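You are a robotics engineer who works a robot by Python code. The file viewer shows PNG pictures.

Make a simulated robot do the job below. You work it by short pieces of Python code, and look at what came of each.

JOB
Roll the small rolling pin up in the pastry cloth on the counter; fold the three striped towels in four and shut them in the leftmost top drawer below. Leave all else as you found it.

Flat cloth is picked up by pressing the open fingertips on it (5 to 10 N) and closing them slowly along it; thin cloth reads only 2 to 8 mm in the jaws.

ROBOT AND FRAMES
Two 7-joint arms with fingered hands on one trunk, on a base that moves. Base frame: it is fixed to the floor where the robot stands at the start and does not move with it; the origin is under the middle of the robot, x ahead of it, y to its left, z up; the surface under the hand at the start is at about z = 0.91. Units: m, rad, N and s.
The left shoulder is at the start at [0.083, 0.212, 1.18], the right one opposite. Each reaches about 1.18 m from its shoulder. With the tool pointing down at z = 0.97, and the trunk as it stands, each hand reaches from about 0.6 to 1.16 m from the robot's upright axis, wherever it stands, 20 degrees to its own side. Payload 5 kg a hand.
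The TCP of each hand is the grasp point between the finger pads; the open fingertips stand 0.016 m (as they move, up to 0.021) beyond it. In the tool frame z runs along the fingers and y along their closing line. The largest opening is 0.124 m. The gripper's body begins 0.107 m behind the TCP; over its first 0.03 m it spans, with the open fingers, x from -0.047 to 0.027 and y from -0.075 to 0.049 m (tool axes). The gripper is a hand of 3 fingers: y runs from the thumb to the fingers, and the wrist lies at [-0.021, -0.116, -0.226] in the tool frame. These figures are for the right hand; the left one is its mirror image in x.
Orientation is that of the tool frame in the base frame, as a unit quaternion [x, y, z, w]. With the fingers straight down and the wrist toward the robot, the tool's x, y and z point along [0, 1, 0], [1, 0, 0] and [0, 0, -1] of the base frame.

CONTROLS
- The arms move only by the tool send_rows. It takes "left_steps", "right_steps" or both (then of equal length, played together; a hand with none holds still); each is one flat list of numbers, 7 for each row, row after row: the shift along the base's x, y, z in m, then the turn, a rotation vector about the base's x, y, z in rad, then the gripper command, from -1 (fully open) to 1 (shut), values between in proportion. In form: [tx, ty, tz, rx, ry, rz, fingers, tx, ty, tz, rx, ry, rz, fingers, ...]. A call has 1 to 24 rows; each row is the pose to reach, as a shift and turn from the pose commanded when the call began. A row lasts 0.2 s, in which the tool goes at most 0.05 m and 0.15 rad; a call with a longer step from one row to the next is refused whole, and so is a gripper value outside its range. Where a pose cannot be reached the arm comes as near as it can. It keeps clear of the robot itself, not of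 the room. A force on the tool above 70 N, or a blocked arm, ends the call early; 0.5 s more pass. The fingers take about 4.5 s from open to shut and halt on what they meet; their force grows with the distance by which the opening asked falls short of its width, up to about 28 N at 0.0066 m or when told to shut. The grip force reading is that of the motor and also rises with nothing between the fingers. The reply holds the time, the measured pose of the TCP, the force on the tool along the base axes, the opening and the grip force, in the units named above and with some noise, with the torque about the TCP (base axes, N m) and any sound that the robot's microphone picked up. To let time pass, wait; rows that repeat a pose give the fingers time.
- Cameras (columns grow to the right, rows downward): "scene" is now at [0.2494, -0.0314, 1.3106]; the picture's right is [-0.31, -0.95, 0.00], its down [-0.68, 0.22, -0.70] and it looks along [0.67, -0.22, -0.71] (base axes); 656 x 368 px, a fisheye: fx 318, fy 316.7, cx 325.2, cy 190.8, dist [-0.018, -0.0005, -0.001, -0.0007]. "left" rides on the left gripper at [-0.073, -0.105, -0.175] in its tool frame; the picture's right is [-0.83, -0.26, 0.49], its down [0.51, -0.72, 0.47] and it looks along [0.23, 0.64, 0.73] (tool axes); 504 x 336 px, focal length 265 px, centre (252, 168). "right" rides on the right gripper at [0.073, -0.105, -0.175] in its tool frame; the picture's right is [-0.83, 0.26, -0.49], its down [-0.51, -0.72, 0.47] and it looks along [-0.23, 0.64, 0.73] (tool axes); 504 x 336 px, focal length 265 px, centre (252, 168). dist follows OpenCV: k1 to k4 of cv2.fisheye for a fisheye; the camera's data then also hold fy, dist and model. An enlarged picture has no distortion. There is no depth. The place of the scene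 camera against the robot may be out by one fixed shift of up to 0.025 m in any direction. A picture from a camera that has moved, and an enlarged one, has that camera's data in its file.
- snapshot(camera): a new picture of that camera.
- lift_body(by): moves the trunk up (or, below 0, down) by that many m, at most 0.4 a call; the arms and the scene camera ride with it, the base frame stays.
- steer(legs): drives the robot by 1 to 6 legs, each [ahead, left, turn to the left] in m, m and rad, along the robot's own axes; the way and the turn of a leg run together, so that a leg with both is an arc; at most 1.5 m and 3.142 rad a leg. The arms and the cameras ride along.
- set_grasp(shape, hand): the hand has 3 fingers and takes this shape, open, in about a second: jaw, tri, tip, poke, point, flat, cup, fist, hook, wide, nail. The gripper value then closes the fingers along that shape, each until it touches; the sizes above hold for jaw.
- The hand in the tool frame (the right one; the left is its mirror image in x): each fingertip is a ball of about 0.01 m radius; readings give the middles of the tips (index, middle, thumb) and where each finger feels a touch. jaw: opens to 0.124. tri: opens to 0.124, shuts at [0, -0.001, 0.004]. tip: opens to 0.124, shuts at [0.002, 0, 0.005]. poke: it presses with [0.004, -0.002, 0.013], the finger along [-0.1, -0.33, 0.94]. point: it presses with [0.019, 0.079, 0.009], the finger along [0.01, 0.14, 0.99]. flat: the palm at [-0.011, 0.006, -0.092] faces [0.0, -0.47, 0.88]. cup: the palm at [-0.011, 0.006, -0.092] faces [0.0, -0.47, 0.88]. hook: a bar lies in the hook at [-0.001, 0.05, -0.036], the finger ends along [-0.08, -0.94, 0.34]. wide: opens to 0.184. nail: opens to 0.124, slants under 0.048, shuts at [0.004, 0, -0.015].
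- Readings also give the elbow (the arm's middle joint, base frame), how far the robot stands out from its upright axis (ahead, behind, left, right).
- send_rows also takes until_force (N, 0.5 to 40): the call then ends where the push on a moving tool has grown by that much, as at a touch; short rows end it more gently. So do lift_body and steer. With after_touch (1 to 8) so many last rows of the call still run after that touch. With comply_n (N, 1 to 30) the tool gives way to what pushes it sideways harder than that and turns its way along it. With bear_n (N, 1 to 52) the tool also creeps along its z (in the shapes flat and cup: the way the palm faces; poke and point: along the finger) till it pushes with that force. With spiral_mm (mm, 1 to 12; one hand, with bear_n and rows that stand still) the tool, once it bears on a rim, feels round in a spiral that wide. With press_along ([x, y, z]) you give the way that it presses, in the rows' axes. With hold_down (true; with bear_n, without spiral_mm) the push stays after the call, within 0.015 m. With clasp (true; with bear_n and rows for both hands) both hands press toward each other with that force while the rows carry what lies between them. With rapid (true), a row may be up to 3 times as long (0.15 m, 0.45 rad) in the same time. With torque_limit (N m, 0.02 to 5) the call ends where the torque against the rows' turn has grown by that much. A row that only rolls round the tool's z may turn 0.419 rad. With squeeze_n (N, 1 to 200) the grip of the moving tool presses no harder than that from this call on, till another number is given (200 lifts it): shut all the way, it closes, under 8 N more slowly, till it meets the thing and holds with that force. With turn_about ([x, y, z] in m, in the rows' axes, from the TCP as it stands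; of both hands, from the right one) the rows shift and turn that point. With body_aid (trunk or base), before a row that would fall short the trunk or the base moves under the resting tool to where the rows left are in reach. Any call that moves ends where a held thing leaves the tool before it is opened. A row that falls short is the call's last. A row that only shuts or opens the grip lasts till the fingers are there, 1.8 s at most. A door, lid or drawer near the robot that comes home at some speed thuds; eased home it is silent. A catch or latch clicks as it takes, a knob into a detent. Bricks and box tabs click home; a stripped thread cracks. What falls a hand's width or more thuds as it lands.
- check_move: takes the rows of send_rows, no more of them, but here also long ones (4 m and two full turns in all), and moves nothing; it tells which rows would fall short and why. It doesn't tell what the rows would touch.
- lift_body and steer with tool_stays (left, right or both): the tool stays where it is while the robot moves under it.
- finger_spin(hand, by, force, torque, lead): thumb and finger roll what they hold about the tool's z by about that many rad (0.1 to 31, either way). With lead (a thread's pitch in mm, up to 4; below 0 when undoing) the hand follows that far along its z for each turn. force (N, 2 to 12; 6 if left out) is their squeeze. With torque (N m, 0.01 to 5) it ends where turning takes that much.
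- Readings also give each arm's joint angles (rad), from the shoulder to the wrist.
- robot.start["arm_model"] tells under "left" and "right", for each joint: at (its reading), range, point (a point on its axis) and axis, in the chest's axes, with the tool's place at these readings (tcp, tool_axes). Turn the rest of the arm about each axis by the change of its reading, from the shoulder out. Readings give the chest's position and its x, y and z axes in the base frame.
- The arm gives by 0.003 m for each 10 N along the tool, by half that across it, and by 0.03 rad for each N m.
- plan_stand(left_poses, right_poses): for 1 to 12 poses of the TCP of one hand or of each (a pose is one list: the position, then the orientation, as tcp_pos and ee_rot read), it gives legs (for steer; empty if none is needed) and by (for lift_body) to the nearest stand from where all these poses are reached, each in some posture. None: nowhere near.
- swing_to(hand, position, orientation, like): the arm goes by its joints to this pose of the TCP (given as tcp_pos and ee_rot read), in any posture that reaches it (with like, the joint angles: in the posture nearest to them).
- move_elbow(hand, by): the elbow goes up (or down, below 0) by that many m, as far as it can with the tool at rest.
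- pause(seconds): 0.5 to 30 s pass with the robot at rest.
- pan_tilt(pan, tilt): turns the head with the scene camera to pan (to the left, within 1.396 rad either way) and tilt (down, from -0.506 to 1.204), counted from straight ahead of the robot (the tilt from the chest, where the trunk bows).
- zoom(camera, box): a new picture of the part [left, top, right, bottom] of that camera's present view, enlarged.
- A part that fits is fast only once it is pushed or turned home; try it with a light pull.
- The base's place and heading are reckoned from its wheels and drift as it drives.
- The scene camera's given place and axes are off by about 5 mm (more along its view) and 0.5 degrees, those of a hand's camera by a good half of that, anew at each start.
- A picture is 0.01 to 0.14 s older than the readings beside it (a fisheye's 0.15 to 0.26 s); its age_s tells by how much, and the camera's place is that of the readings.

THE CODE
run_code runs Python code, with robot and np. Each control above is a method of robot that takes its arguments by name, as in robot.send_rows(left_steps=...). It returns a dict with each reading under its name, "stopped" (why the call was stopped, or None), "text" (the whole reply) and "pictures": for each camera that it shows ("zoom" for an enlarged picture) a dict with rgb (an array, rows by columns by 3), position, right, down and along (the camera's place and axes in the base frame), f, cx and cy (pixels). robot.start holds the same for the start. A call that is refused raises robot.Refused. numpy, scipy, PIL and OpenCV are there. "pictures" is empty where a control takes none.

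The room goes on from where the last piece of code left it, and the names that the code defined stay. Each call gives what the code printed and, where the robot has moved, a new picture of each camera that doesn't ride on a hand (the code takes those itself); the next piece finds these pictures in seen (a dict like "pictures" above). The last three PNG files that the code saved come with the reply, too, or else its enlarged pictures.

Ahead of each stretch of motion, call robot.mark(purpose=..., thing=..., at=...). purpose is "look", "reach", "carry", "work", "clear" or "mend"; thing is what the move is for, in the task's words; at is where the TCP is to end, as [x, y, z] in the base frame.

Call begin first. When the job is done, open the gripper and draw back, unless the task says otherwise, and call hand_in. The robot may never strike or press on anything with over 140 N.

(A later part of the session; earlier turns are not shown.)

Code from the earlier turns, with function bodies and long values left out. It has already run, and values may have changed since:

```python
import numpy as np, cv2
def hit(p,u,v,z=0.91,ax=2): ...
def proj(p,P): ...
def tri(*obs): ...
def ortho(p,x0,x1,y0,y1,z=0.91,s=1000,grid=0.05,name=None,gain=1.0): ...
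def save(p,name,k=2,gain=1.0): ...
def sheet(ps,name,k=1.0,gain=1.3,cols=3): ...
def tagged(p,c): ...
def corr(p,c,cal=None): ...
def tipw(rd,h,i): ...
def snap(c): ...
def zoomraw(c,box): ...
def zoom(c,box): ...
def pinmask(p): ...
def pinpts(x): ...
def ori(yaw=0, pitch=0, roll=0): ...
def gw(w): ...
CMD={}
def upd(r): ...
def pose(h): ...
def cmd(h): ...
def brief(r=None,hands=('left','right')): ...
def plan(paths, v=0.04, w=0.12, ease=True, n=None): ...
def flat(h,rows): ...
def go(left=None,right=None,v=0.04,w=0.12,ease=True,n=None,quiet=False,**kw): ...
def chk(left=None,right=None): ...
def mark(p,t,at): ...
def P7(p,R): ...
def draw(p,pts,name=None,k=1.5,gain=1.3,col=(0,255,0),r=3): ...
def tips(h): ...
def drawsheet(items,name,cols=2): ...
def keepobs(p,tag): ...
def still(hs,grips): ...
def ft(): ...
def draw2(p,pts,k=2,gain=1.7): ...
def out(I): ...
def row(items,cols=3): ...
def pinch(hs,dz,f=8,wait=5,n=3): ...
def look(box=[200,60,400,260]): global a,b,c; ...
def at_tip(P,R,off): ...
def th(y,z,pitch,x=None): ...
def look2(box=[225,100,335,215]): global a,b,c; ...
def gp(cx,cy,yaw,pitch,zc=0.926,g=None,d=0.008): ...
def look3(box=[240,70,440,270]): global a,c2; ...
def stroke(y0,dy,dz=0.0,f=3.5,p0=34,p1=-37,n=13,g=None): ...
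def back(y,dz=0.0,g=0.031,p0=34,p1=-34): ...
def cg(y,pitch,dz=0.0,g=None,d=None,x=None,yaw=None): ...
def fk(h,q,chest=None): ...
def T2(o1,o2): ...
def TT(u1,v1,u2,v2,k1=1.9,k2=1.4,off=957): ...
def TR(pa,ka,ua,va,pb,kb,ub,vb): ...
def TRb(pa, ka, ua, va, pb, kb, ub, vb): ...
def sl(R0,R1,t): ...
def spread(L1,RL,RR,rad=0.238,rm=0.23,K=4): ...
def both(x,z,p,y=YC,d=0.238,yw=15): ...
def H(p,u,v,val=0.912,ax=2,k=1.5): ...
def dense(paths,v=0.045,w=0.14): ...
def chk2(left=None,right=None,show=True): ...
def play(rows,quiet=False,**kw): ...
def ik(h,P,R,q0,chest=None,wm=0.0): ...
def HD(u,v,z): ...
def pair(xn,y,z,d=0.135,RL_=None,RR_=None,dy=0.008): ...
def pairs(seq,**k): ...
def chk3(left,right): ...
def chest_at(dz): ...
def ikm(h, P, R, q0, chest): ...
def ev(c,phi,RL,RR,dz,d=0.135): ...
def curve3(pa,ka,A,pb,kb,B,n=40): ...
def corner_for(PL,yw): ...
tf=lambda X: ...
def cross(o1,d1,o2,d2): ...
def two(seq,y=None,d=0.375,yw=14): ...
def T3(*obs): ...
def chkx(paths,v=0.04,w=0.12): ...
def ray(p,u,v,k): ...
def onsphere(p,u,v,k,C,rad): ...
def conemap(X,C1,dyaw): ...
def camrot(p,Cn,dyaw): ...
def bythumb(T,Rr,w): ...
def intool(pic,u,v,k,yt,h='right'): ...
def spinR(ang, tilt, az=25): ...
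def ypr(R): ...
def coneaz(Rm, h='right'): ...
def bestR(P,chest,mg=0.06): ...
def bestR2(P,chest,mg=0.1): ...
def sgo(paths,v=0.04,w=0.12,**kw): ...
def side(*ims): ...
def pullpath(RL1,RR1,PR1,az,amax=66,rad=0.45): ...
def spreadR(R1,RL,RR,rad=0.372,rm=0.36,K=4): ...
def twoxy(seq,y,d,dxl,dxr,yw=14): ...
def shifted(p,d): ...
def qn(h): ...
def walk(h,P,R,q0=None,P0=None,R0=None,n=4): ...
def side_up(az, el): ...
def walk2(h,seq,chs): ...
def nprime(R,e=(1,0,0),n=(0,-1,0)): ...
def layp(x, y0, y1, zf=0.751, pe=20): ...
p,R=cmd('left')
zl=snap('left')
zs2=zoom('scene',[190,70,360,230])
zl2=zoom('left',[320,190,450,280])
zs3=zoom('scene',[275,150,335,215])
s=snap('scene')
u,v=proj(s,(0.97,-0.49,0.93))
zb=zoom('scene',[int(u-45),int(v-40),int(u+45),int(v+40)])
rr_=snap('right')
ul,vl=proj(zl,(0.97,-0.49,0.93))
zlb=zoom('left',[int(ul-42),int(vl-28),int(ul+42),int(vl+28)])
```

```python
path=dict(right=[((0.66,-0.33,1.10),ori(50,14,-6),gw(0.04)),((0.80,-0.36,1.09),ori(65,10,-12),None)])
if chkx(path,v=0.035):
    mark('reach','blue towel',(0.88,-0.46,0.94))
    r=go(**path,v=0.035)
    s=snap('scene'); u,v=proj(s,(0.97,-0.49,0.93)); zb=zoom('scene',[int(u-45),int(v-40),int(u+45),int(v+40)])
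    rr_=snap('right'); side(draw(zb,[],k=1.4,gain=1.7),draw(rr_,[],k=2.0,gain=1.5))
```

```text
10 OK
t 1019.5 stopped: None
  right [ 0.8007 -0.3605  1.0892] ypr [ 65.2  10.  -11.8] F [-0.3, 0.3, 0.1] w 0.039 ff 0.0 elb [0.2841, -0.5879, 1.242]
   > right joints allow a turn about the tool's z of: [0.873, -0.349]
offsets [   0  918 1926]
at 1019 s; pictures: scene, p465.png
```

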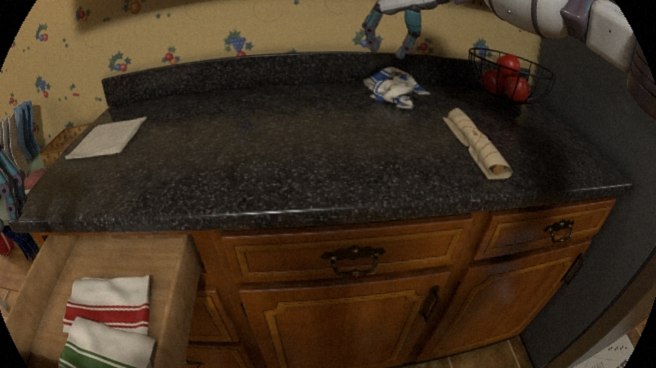

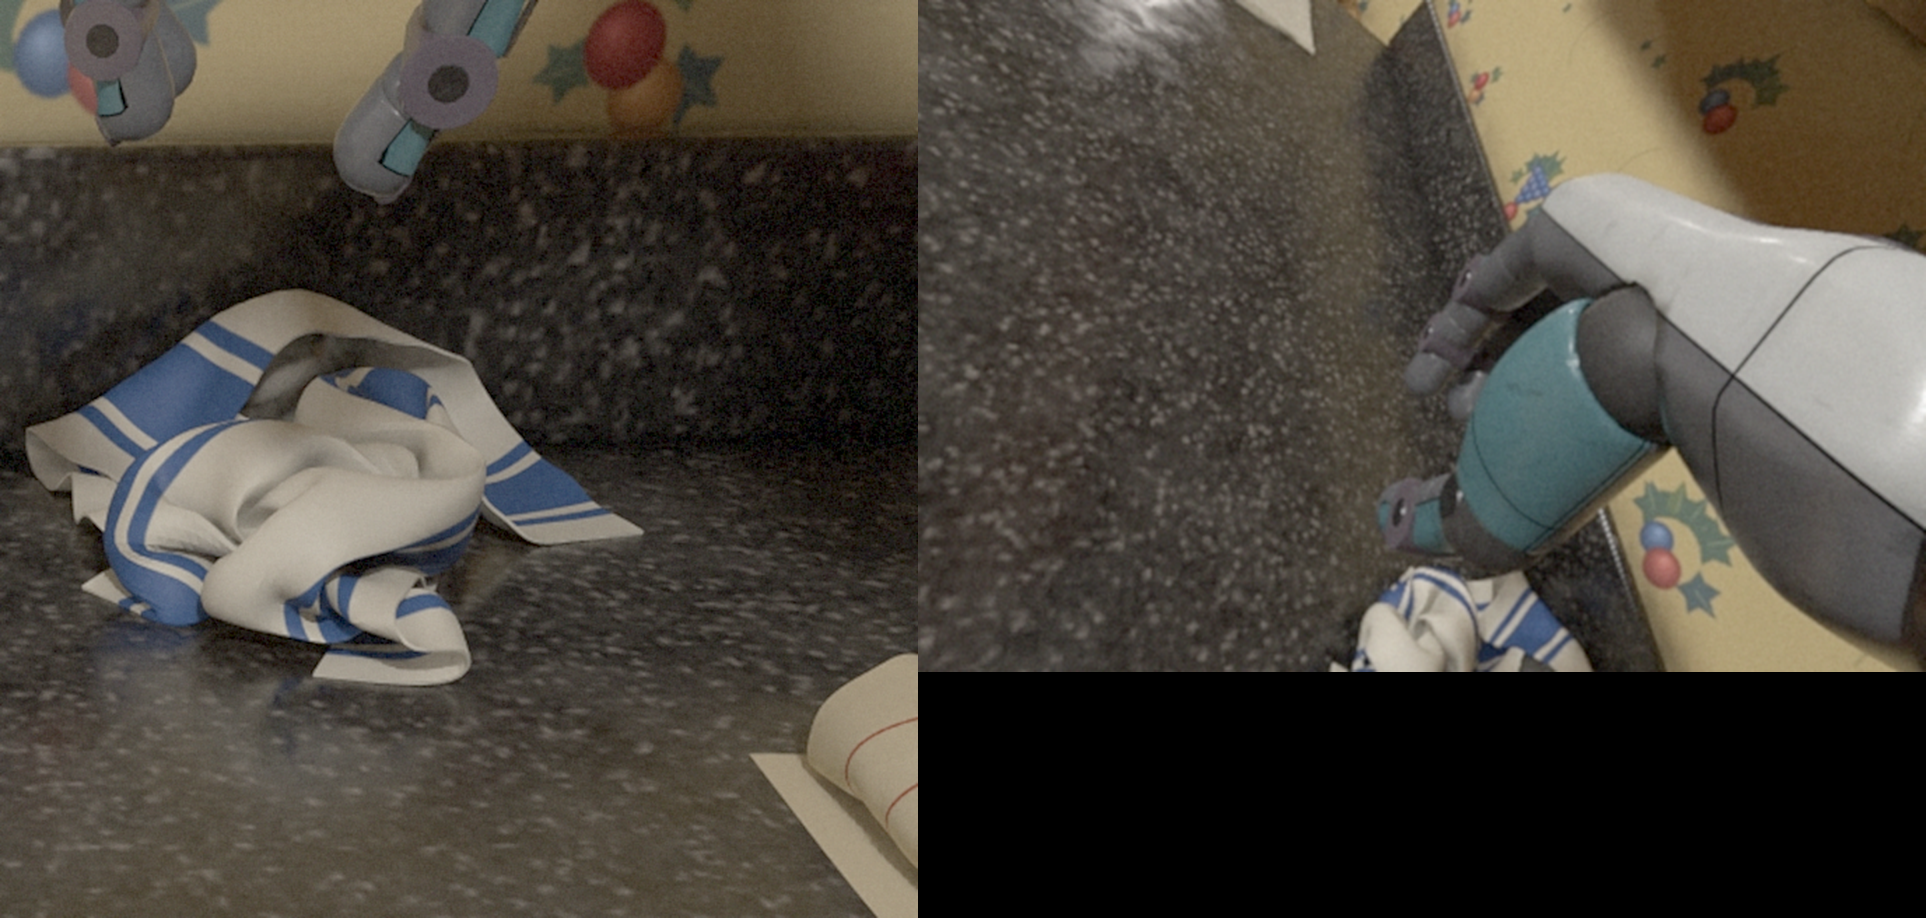

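```python
for nm,(u,v) in dict(Ca=(314,676),Ca_loop=(455,682),Ca_hem=(328,648),Cb=(82,587),Cc=(643,532),Cc_edge=(532,544),Cc_hem=(590,497)).items(): print(nm,H(zb,u,v,0.912,2,1.4))
o=1049
print('Ca',TR(zb,1.4,314,676,zlb,1.8,1655-o,363),'Cb',TR(zb,1.4,82,587,zlb,1.8,1408-o,508))
print('loop',TR(zb,1.4,470,660,zlb,1.8,1726-o,262), 'top',TR(zb,1.4,400,620,zlb,1.8,1690-o,268))
print('backleft',TR(zb,1.4,27,430,zlb,1.8,1128-o,552), 'arch',TR(zb,1.4,240,416,zlb,1.8,1288-o,365))
z2=zoom('scene',[int(u) for u in (388,85,424,115)]); out(draw(z2,[],k=1.6,gain=1.7))
```

```text
Ca [ 0.8706 -0.4218  0.912 ]
Ca_loop [ 0.8614 -0.4642  0.912 ]
Ca_hem [ 0.892  -0.4333  0.912 ]
Cb [ 0.9514 -0.368   0.912 ]
Cc [ 0.9824 -0.5773  0.912 ]
Cc_edge [ 0.975  -0.5338  0.912 ]
Cc_hem [ 1.0187 -0.5728  0.912 ]
Ca (array([ 0.8813, -0.4253,  0.913 ]), array([0.0052, 0.0052])) Cb (array([ 0.9619, -0.3705,  0.9134]), array([0.0051, 0.0051]))
loop (array([ 0.8638, -0.468 ,  0.9231]), array([0.0047, 0.0047])) top (array([ 0.8618, -0.4425,  0.9349]), array([0.0022, 0.0022]))
backleft (array([ 1.0887, -0.3802,  0.9261]), array([0.0064, 0.0064])) arch (array([ 1.029 , -0.4406,  0.9481]), array([0.0063, 0.0063]))
at 1019 s; pictures: p466.png
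```

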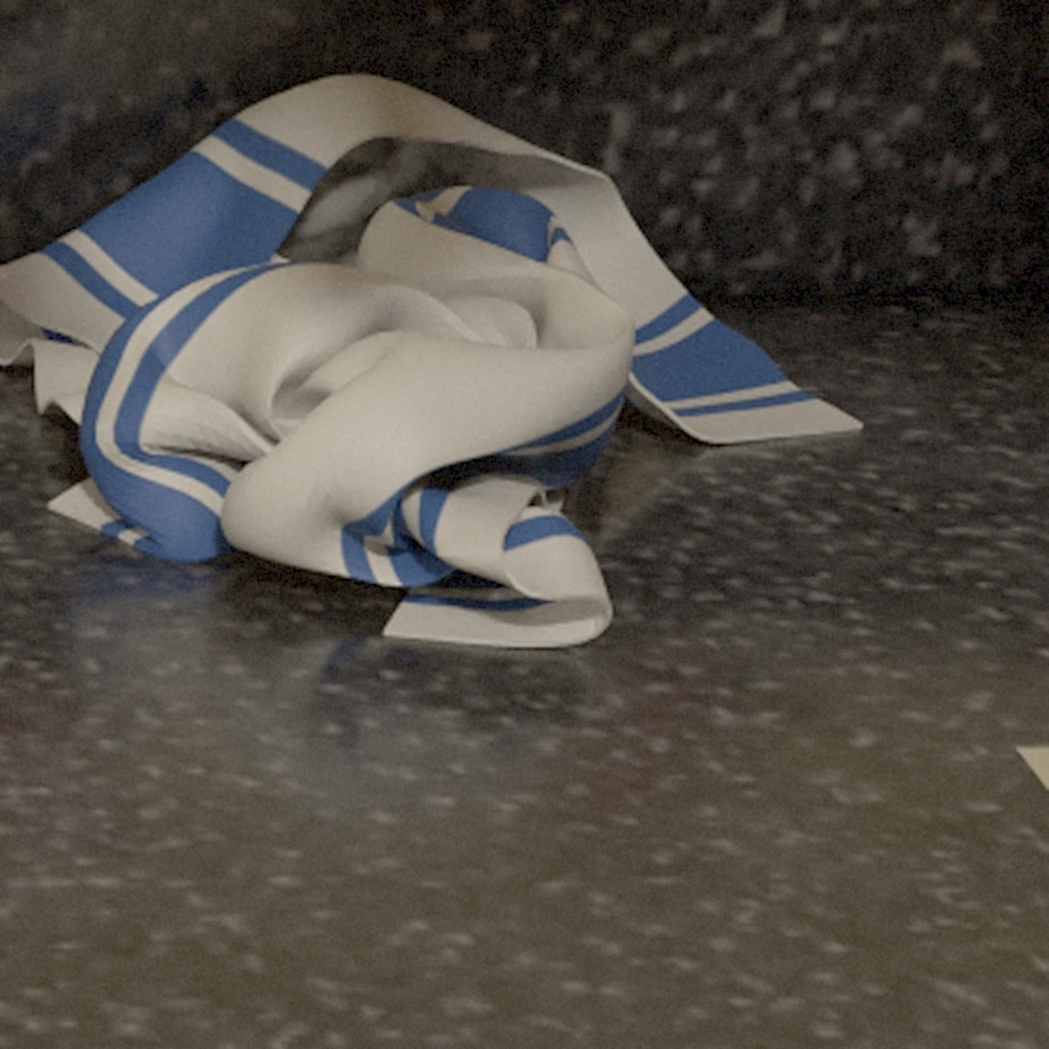

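```python
RB=ori(62,0,-6)
path=dict(right=[((0.855,-0.43,1.04),ori(63,4,-8),gw(0.045)),((0.868,-0.459,0.985),RB,None)])
full=dict(right=path['right']+[((0.871,-0.459,0.93),RB,None)])
if chkx(full,v=0.03):
    r=go(**path,v=0.03)
    zr2=zoom('right',[150,170,390,330]); z2=shifted(zoom('scene',[380,72,430,117]),(0,-0.0085,-0.007))
    side(draw(z2,tips('right'),k=1.3,gain=1.7),draw(zr2,[(0.871,-0.459,0.912),(0.872,-0.423,0.912)],k=2.1,gain=1.5))
```

```text
9 [('right', '3, 4, 5, 6, 7, 8, 9 ', 'joint 2 at its end (1 is at the shoulder); short by 0.006 m and 0.0 rad')]
at 1019 s; pictures: scene
```

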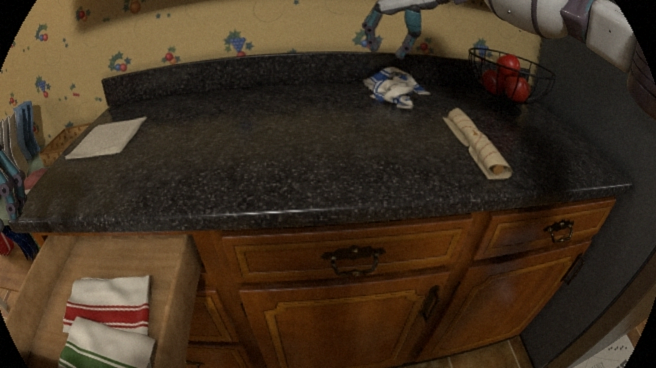

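```python
RB=ori(62,0,-24)
path=dict(right=[((0.845,-0.425,1.04),ori(63,4,-20),gw(0.045)),((0.862,-0.456,0.985),RB,None)])
full=dict(right=path['right']+[((0.872,-0.459,0.93),RB,None)])
if chkx(full,v=0.03):
    r=go(**path,v=0.03)
    zr2=zoom('right',[150,170,390,330]); z2=shifted(zoom('scene',[380,72,430,117]),(0,-0.0085,-0.007))
    side(draw(z2,tips('right'),k=1.3,gain=1.7),draw(zr2,[(0.871,-0.459,0.912),(0.872,-0.423,0.912)],k=2.1,gain=1.5))
```

```text
9 OK
t 1021.3 stopped: None
  right [ 0.8613 -0.4562  0.9841] ypr [ 62.2  -0.  -24. ] F [-0.5, 0.7, 0.0] w 0.0433 ff 0.1 elb [0.3029, -0.5768, 1.2041]
   > right joints allow a turn about the tool's z of: [0.524, -0.175]
offsets [   0  852 1910]
at 1021 s; pictures: scene, p467.png
```

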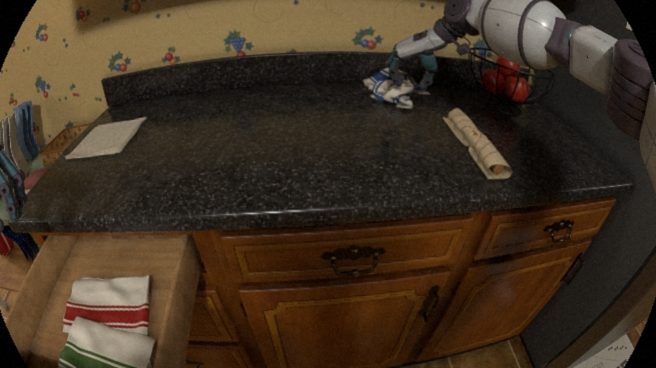

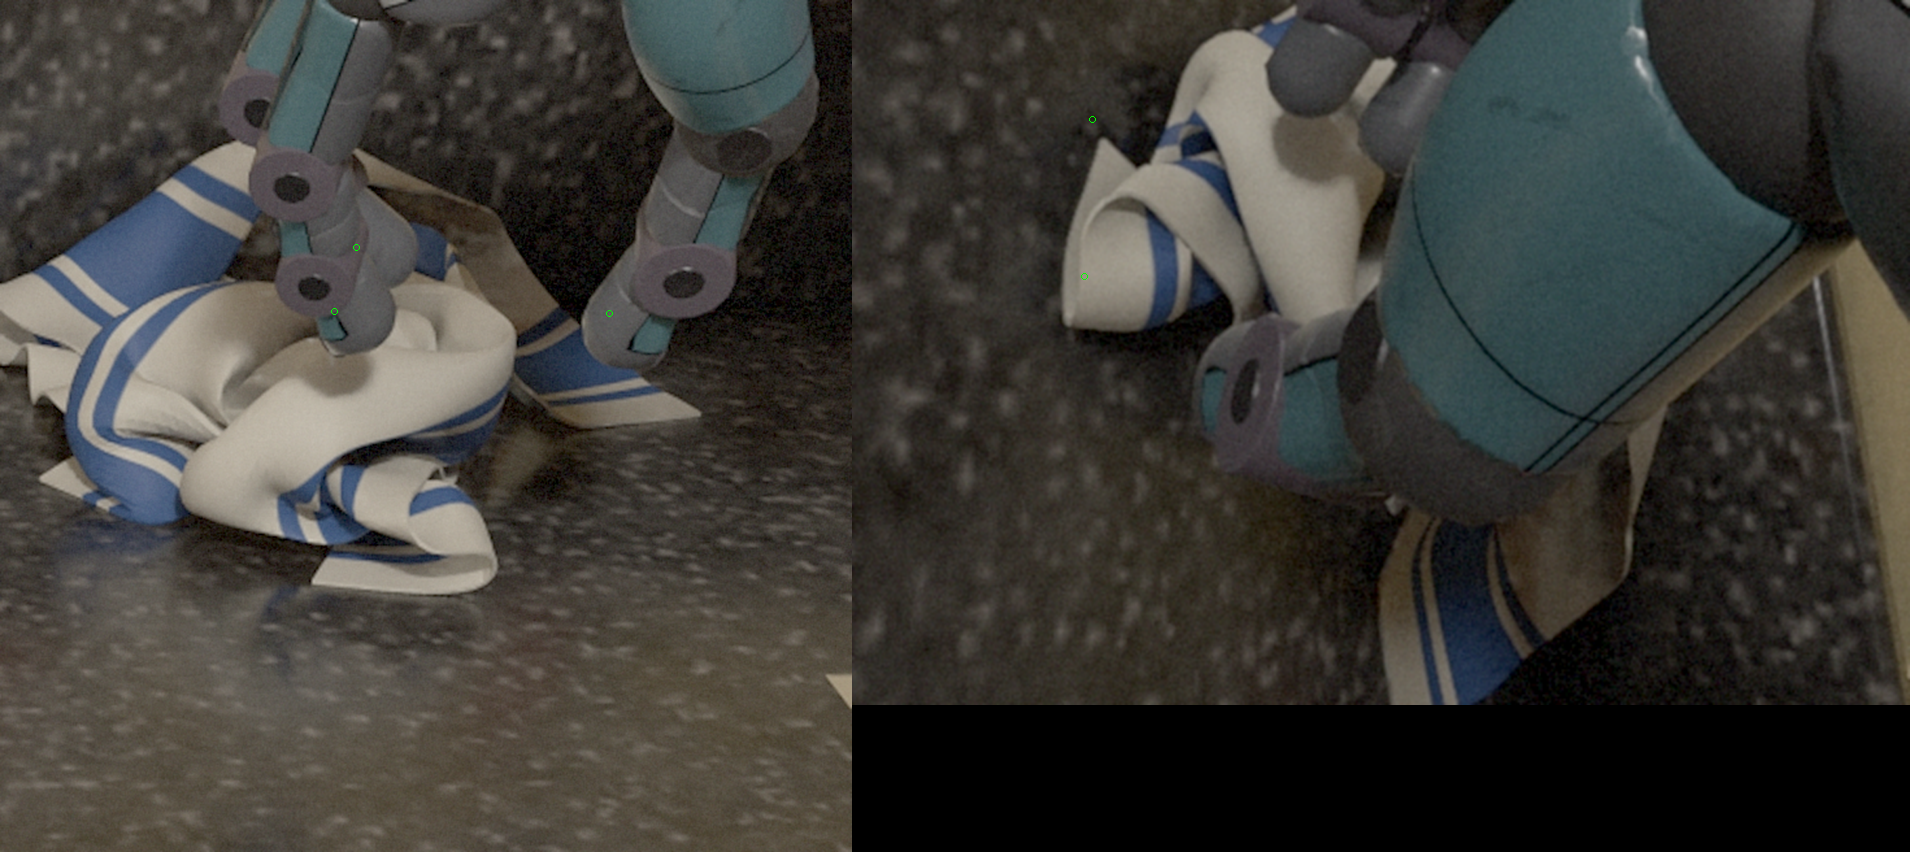

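```python
o=852
print('Ca',H(zr2,1101-o,139,0.912,2,2.1),TR(z2,1.3,312,582,zr2,2.1,1101-o,139))
print('edge');curve3(z2,1.3,[(400,590),(470,590),(496,572),(480,558),(440,552),(415,535),(412,515),(440,470)],zr2,2.1,[(1101-o,139),(1075-o,220),(1062-o,290),(1068-o,326),(1080-o,300),(1082-o,240),(1095-o,210),(1130-o,198),(1165-o,215),(1215-o,280),(1235-o,320)])
print('stripe',TR(z2,1.3,465,500,zr2,2.1,1150-o,328),TR(z2,1.3,412,508,zr2,2.1,1148-o,210))
out(ortho(zr2,0.82,0.98,-0.54,-0.38,z=0.925,s=4500,gain=1.5))
```

```text
Ca [ 0.875  -0.4272  0.912 ] (array([ 0.8756, -0.4287,  0.9068]), array([0.0038, 0.0038]))
edge
(400, 590) [ 0.8749 -0.4559  0.901 ] [0.0004 0.0004]
(470, 590) [ 0.8692 -0.4702  0.9049] [0.0035 0.0035]
(496, 572) [ 0.8603 -0.4715  0.914 ] [0.0044 0.0044]
(480, 558) [ 0.8619 -0.4697  0.9153] [0.0017 0.0017]
(440, 552) [ 0.8693 -0.4632  0.913 ] [0.0002 0.0002]
(415, 535) [ 0.8579 -0.4504  0.9228] [0.0001 0.0001]
(412, 515) [ 0.8583 -0.449   0.9279] [0.0001 0.0001]
(440, 470) [ 0.8403 -0.4469  0.9463] [0.0004 0.0004]
stripe (array([ 0.8794, -0.471 ,  0.9236]), array([0.0008, 0.0008])) (array([ 0.8683, -0.4492,  0.9295]), array([0.0045, 0.0045]))
at 1021 s; pictures: p468.png
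```

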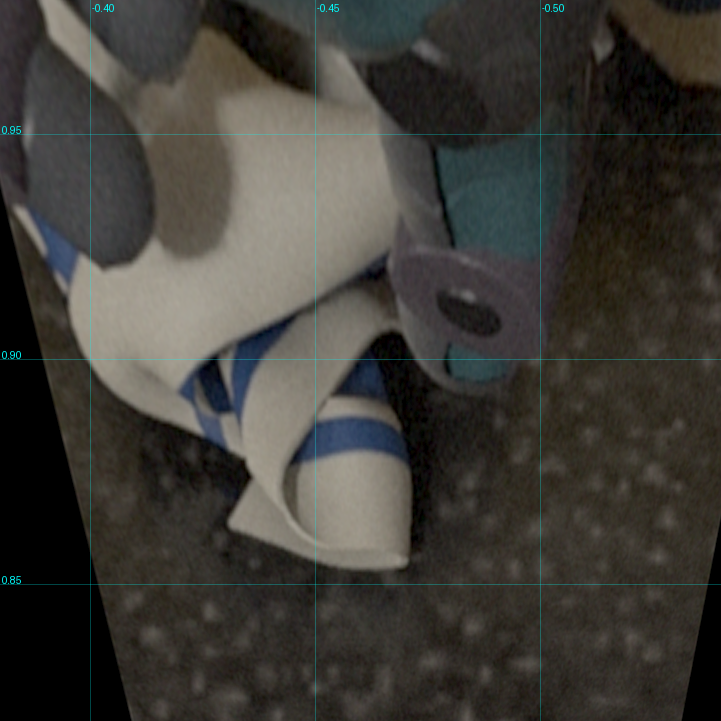

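```python
RB=ori(78,0,-24); G=np.array([0.869,-0.453,0.9295])
path=dict(right=[(G+[-0.006,0,0.022],RB,None),(G,RB,None)])
if chkx(path,v=0.015):
    r=go(**path,v=0.015)
    print(tips('right'))
    if abs(r['right_force'][2])<6:
        r=play(dict(right=[(G,RB,1.0)]*2))
    zr2=zoom('right',[150,150,390,310]); z2=shifted(zoom('scene',[380,72,430,117]),(0,-0.0085,-0.007))
    side(draw(z2,[],k=1.3,gain=1.7),draw(zr2,[],k=2.1,gain=1.5))
```

```text
5 OK
t 1022.7 stopped: None
  right [ 0.8688 -0.4531  0.9284] ypr [ 78.    0.1 -24.3] F [-0.5, 0.4, 0.3] w 0.0433 ff 0.1 elb [0.3299, -0.549, 1.1488]
   > right joints allow a turn about the tool's z of: [0.873, 0.0]
[array([ 0.87  , -0.4198,  0.9207]), array([ 0.8907, -0.4248,  0.9306]), array([ 0.8636, -0.4853,  0.9259])]
t 1025.7 stopped: None
  right [ 0.8688 -0.4533  0.9293] ypr [ 78.   -0.  -24.3] F [-0.3, 0.4, 0.7] w 0.0 ff 27.7 elb [0.3299, -0.5489, 1.1501]
   > right joints allow a turn about the tool's z of: [0.873, 0.0]
offsets [   0  852 1910]
at 1026 s; pictures: scene, p469.png
```

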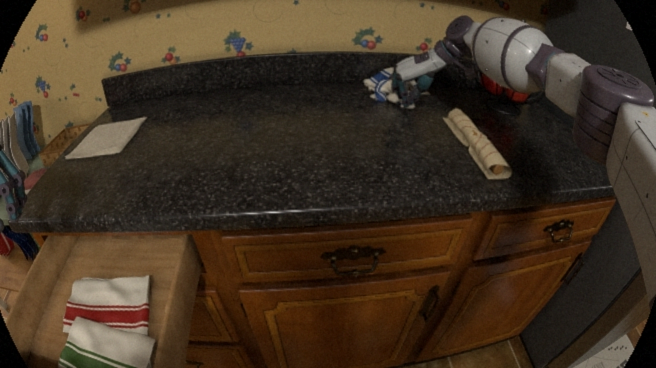

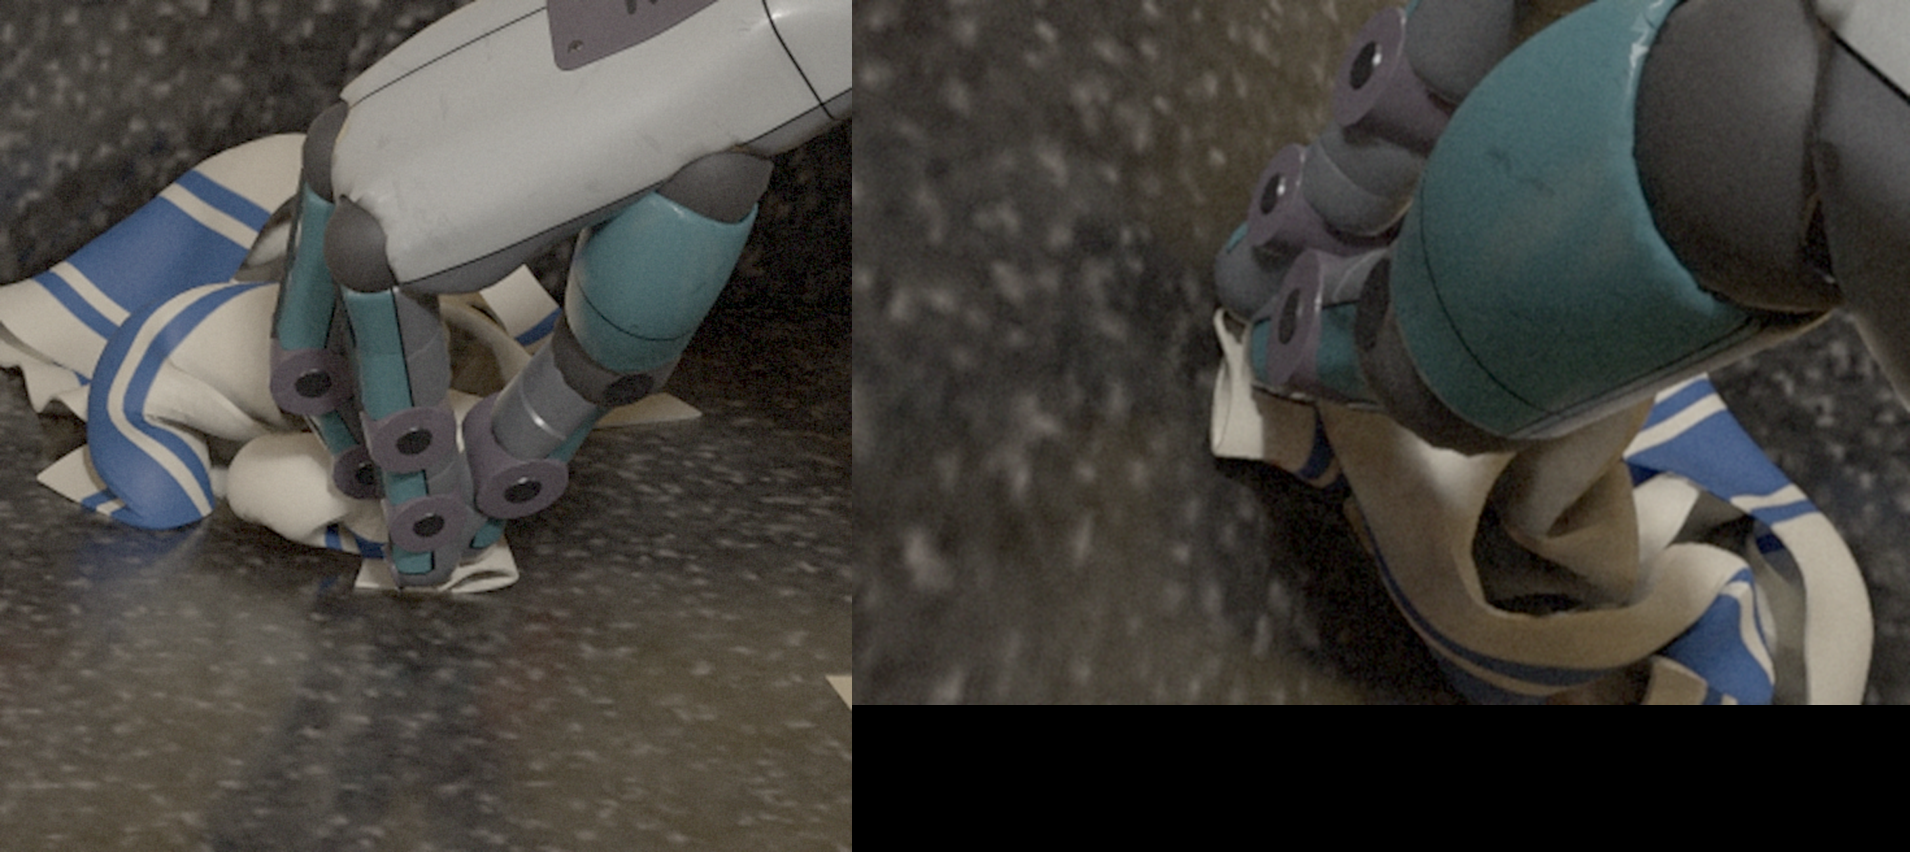

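```python
path=dict(right=[((0.855,-0.44,0.99),RB,None),((0.76,-0.34,1.08),ori(70,8,-22),None),((0.63,-0.21,1.27),ori(55,22,-18),None),((0.55,-0.13,1.44),ori(45,32,-15),None)],
          left=[((0.40,0.32,1.05),ori(-55,6,-22),None),((0.45,0.27,1.10),ori(-40,3,-42),None),((0.49,0.20,1.12),ori(-25,0,-62),None),((0.51,0.13,1.13),ori(-15,0,-74),None)])
if chkx(path,v=0.03):
    mark('carry','blue towel: lift it to hang',(0.55,-0.13,1.44))
    r=sgo(path,v=0.03)
    upd(robot.pause(seconds=3))
    zs2=zoom('scene',[180,0,400,170])
    side(draw(zs2,[],k=1.2,gain=1.6),draw(snap('left'),[],k=1.15),draw(snap('right'),[],k=1.15))
```

```text
27 OK
t 1032.9 stopped: None
  right [ 0.5498 -0.1297  1.4406] ypr [ 44.9  31.9 -15.2] F [-0.5, 0.6, 0.3] w 0.0 ff 3.1 elb [0.091, -0.5831, 1.4609]
  left [0.5092 0.1303 1.131 ] ypr [-14.9   0.1 -73.9] F [-0.4, 0.6, 0.0] w 0.0264 ff 0.0 elb [0.056, 0.5662, 1.136]
   > left joints allow a turn about the tool's z of: [0.175, -2.618]
   > right joints allow a turn about the tool's z of: [0.873, -1.047]
offsets [   0  787 1366 1945]
at 1036 s; pictures: scene, p470.png
```

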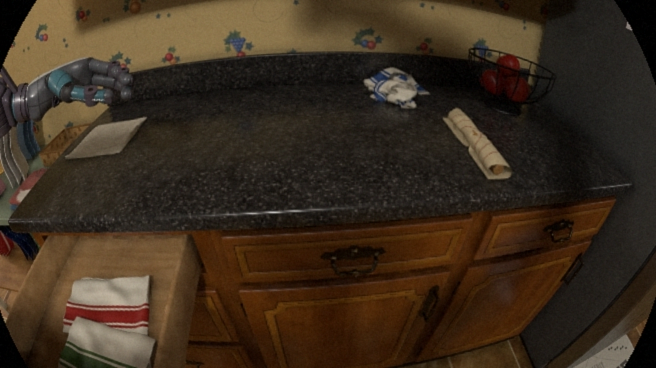

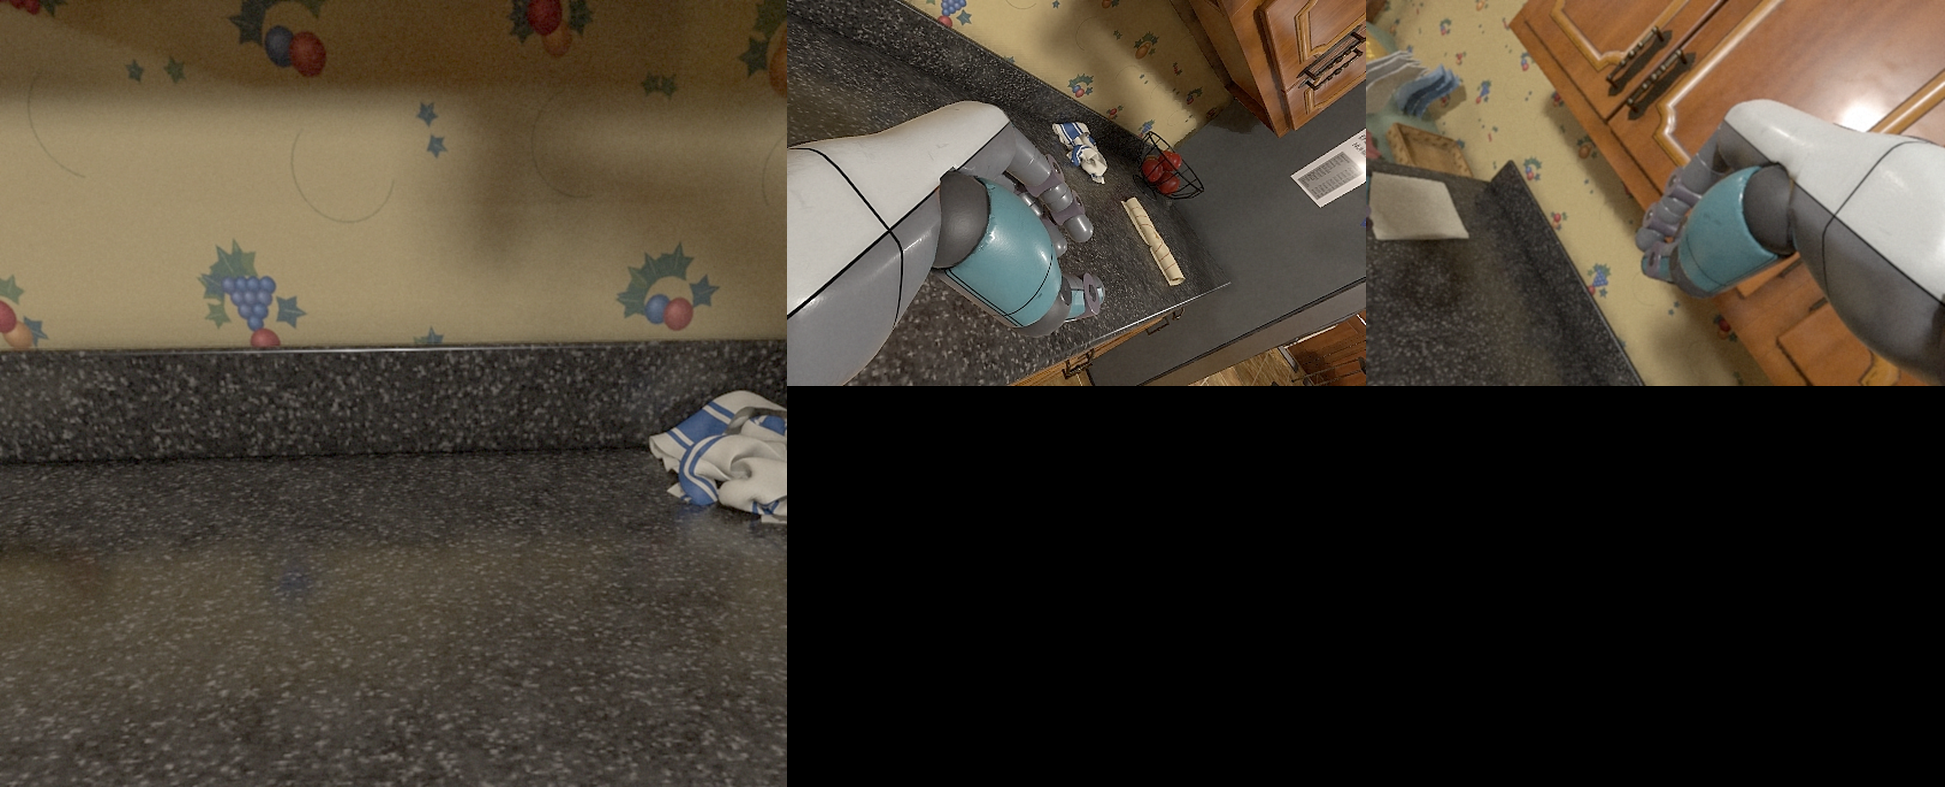

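```python
z2=shifted(zoom('scene',[380,72,430,117]),(0,-0.0085,-0.007)); l_=snap('left'); ul,vl=proj(l_,(0.93,-0.45,0.93)); zlb=zoom('left',[int(ul-42),int(vl-28),int(ul+42),int(vl+28)])
side(draw(z2,[],k=1.5,gain=1.7),draw(zlb,[],k=1.8,gain=1.3))
```

```text
offsets [   0  984 1891]
at 1036 s; pictures: p471.png
```

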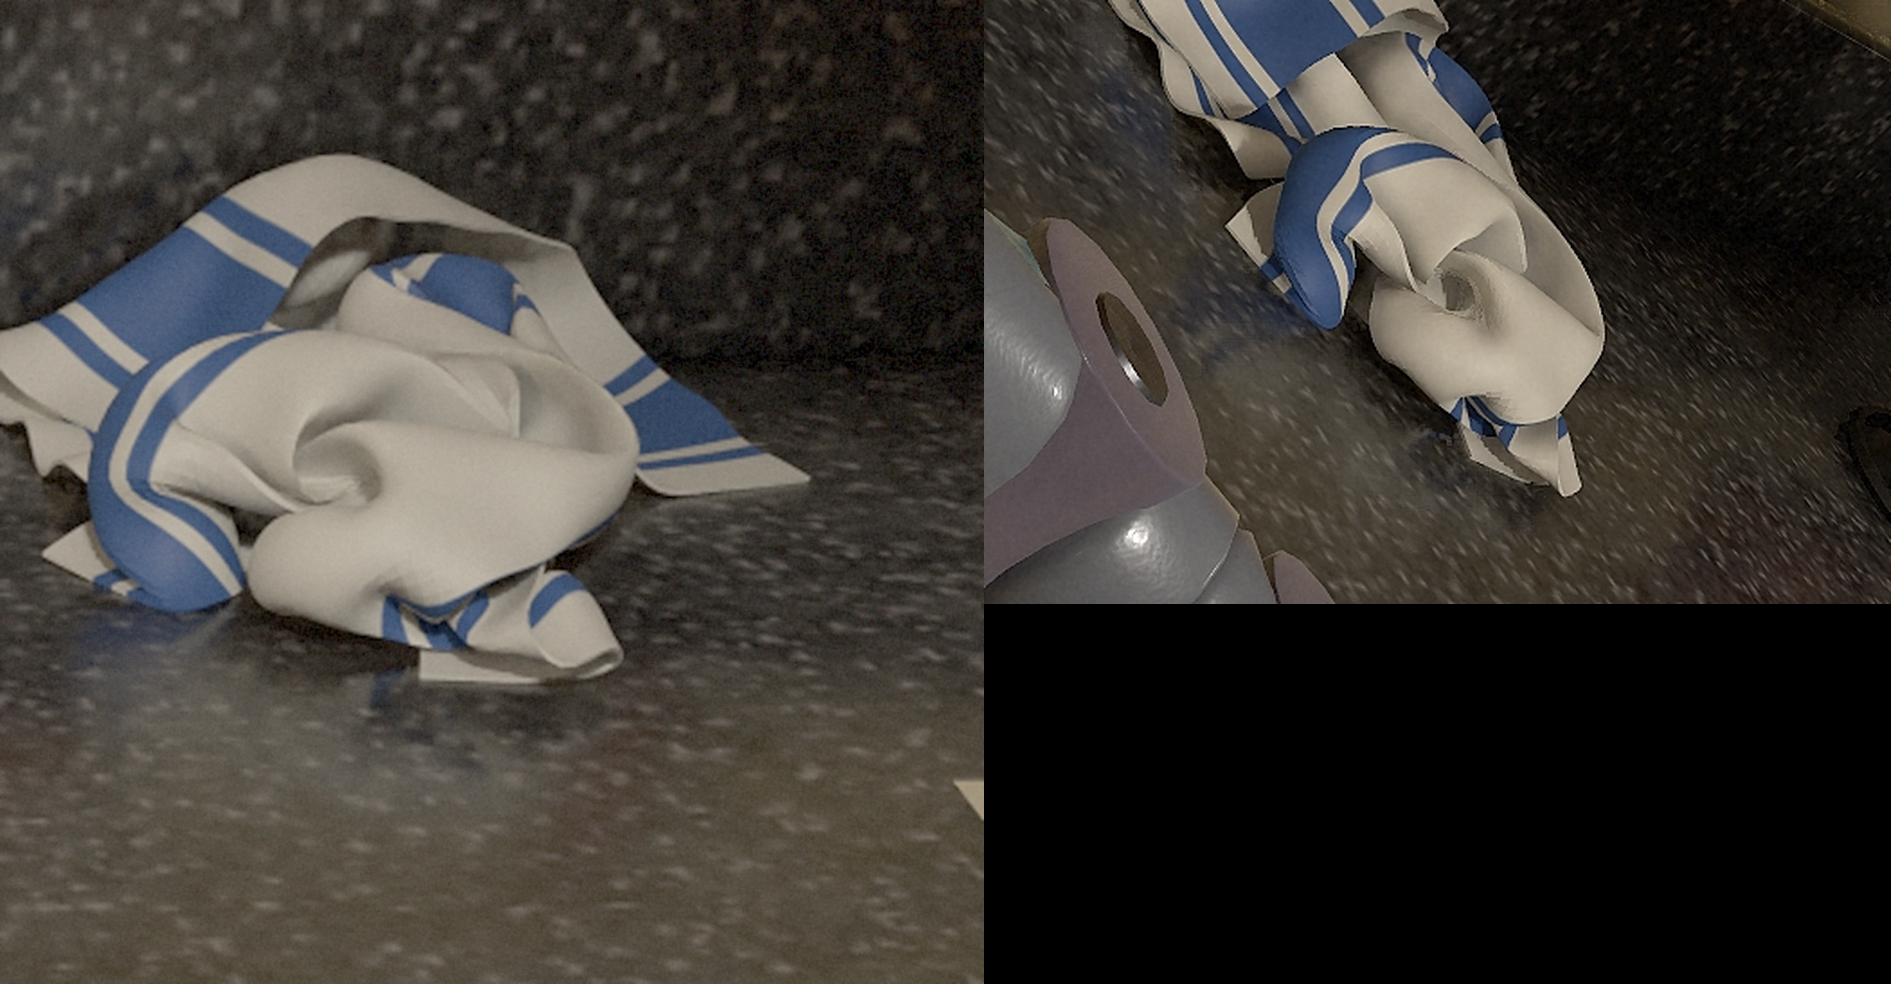

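```python
RB=ori(80,4,-22)
path=dict(right=[((0.66,-0.25,1.22),ori(58,20,-18),gw(0.03)),((0.80,-0.40,1.05),ori(74,8,-21),gw(0.05)),((0.86,-0.457,0.98),RB,None)])
full=dict(right=path['right']+[((0.876,-0.459,0.925),RB,None)])
if chkx(full,v=0.04):
    mark('mend','blue towel: pinch the corner again',(0.876,-0.459,0.93))
    r=sgo(path,v=0.04)
    zr2=zoom('right',[150,170,390,330]); z2=shifted(zoom('scene',[380,72,430,117]),(0,-0.0085,-0.007))
    side(draw(zr2,[],k=2.1,gain=1.5),ortho(zr2,0.82,0.98,-0.54,-0.38,z=0.92,s=4400,gain=1.5))
```

```text
21 [('right', '19, 20, 21 ', 'joint 2 at its end (1 is at the shoulder); short by 0.005 m and 0.0 rad')]
at 1036 s; pictures: scene
```

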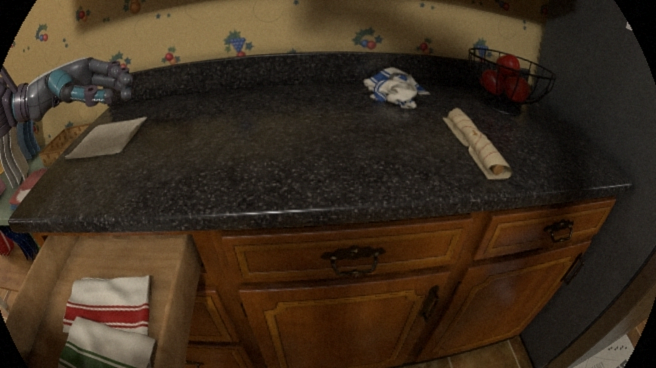

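```python
mark('mend','blue towel: pinch the corner again',(0.876,-0.459,0.93))
r=upd(robot.steer(legs=[[0.09,0,0]])); CMD.clear(); brief(r); print(r['robot x, y, heading'])
B=np.array([r['robot x, y, heading'][0],r['robot x, y, heading'][1],0])
RB=ori(80,3,-14)
path=dict(right=[((0.69,-0.25,1.22),ori(58,20,-16),gw(0.03)),((0.80,-0.40,1.05),ori(74,8,-15),gw(0.05)),((0.864,-0.457,0.98),RB,None)])
full=dict(right=path['right']+[((0.876,-0.459,0.925),RB,None)])
if chkx(full,v=0.04):
    r=sgo(path,v=0.04)
    zr2=zoom('right',[150,170,390,330]); z2=shifted(zoom('scene',[380,72,430,117]),(0,-0.0085,-0.007))
    side(draw(zr2,[],k=2.1,gain=1.5),ortho(zr2,0.82,0.98,-0.54,-0.38,z=0.92,s=4400,gain=1.5))
```

```text
t 1037.7 stopped: None
  left [0.5994 0.1309 1.1318] ypr [-14.9   0.1 -73.9] F [0.0, 0.5, 0.3] w 0.0264 ff 0.1 elb [0.148, 0.5671, 1.1363]
  right [ 0.6396 -0.1291  1.4416] ypr [ 45.   32.  -15.2] F [-0.7, 0.8, 0.4] w 0.0 ff 3.0 elb [0.1821, -0.582, 1.461]
[-0.0891, -0.1013, 0.002]
20 OK
t 1041.7 stopped: None
  right [ 0.8658 -0.4566  0.9784] ypr [ 80.2   3.2 -14. ] F [-0.3, 0.3, 0.1] w 0.0496 ff 0.0 elb [0.369, -0.6158, 1.1879]
   > right joints allow a turn about the tool's z of: [1.047, -0.349]
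offsets [   0 1058 1763]
at 1042 s; pictures: scene, p472.png
```

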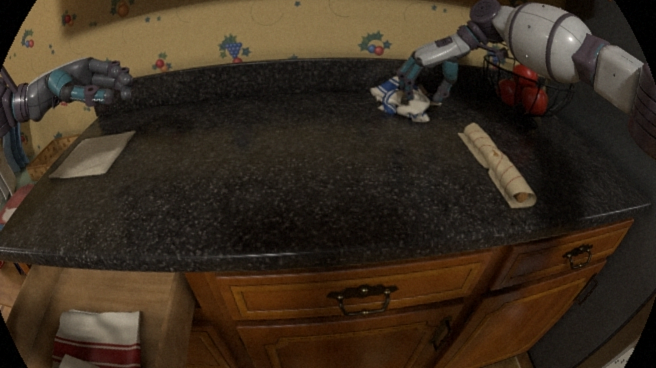

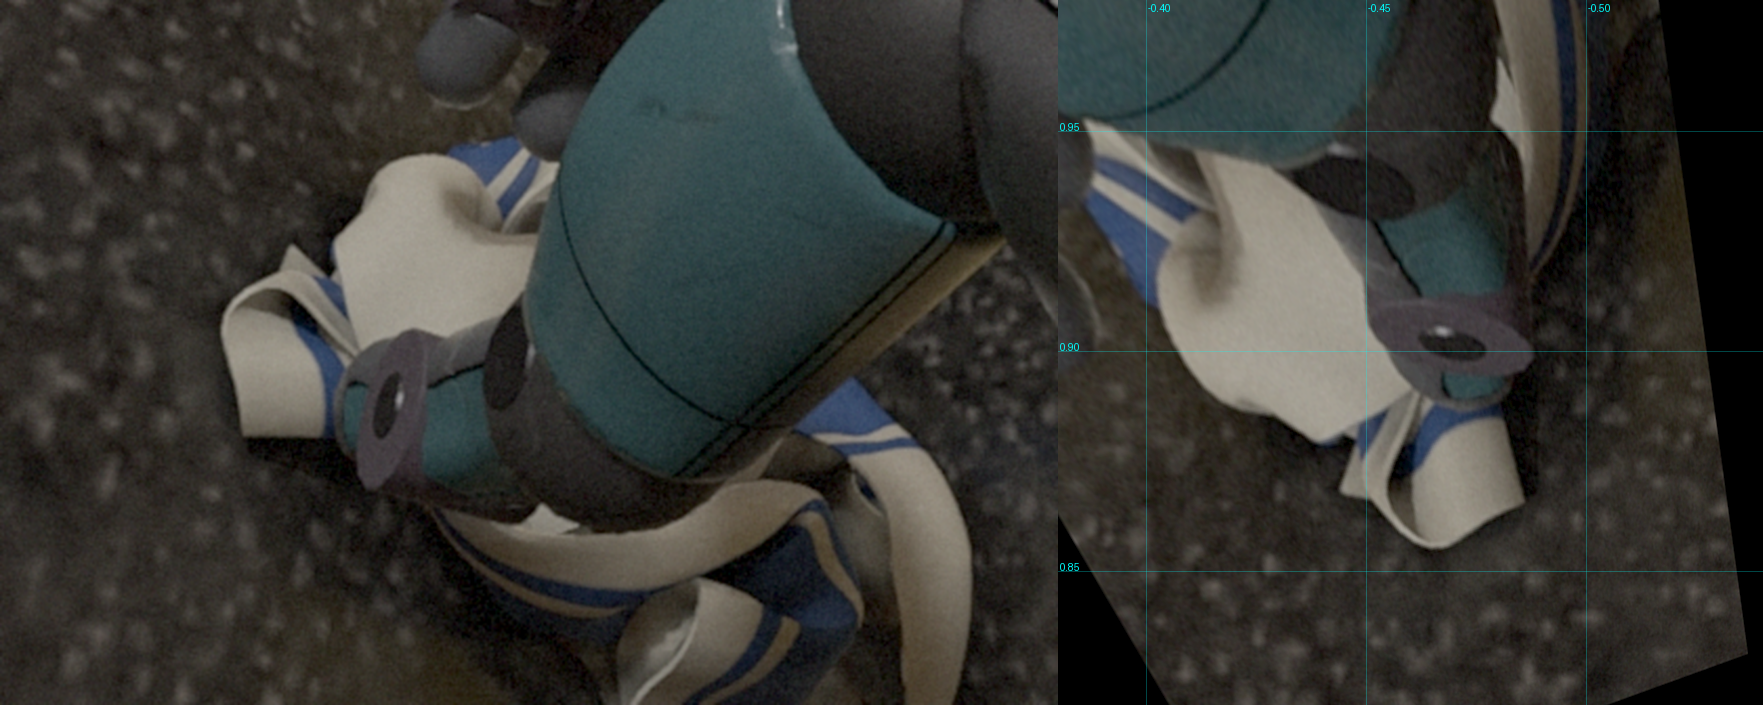

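```python
RB=ori(90,3,-14); G=np.array([0.8745,-0.466,0.935])
path=dict(right=[(G+[-0.004,0,0.018],RB,None),(G,RB,None)])
if chkx(path,v=0.015):
    r=go(**path,v=0.015); print(tips('right'))
    r=pinch(['right'],0.007,f=7); CMD.clear()
    za=zoom('right',[150,150,390,310])
    p,R=cmd('right'); r=go(right=[(p+[-0.015,0.005,0.045],R,None)],v=0.012)
    zr2=zoom('right',[150,150,390,310]); z2=zoom('scene',[370,70,450,135])
    side(draw(z2,[],k=1.1,gain=1.7),draw(za,[],k=1.2,gain=1.5),draw(zr2,[],k=1.2,gain=1.5))
```

```text
4 OK
t 1042.9 stopped: None
  right [ 0.876  -0.4662  0.9343] ypr [ 89.9   2.9 -14.2] F [-0.3, 0.1, 0.2] w 0.0496 ff 0.0 elb [0.3978, -0.585, 1.1572]
   > right joints allow a turn about the tool's z of: [1.222, -0.175]
[array([ 0.8686, -0.4318,  0.9294]), array([ 0.8928, -0.4309,  0.9348]), array([ 0.8762, -0.5022,  0.9292])]
t 1047.3 stopped: None
  right [ 0.8784 -0.4651  0.9225] ypr [ 89.9   2.9 -14.1] F [-1.3, -0.2, 6.2] w 0.0 ff 27.8 elb [0.402, -0.5802, 1.15]
   > right joints allow a turn about the tool's z of: [1.222, -0.175]
t 1048.9 stopped: None
  right [ 0.8632 -0.4606  0.9628] ypr [ 89.9   2.9 -13.9] F [-0.3, 0.3, -0.3] w 0.0 ff 12.7 elb [0.3861, -0.597, 1.1729]
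   > right joints allow a turn about the tool's z of: [1.222, -0.175]
offsets [   0  721 1325 1929]
at 1049 s; pictures: scene, p473.png
```

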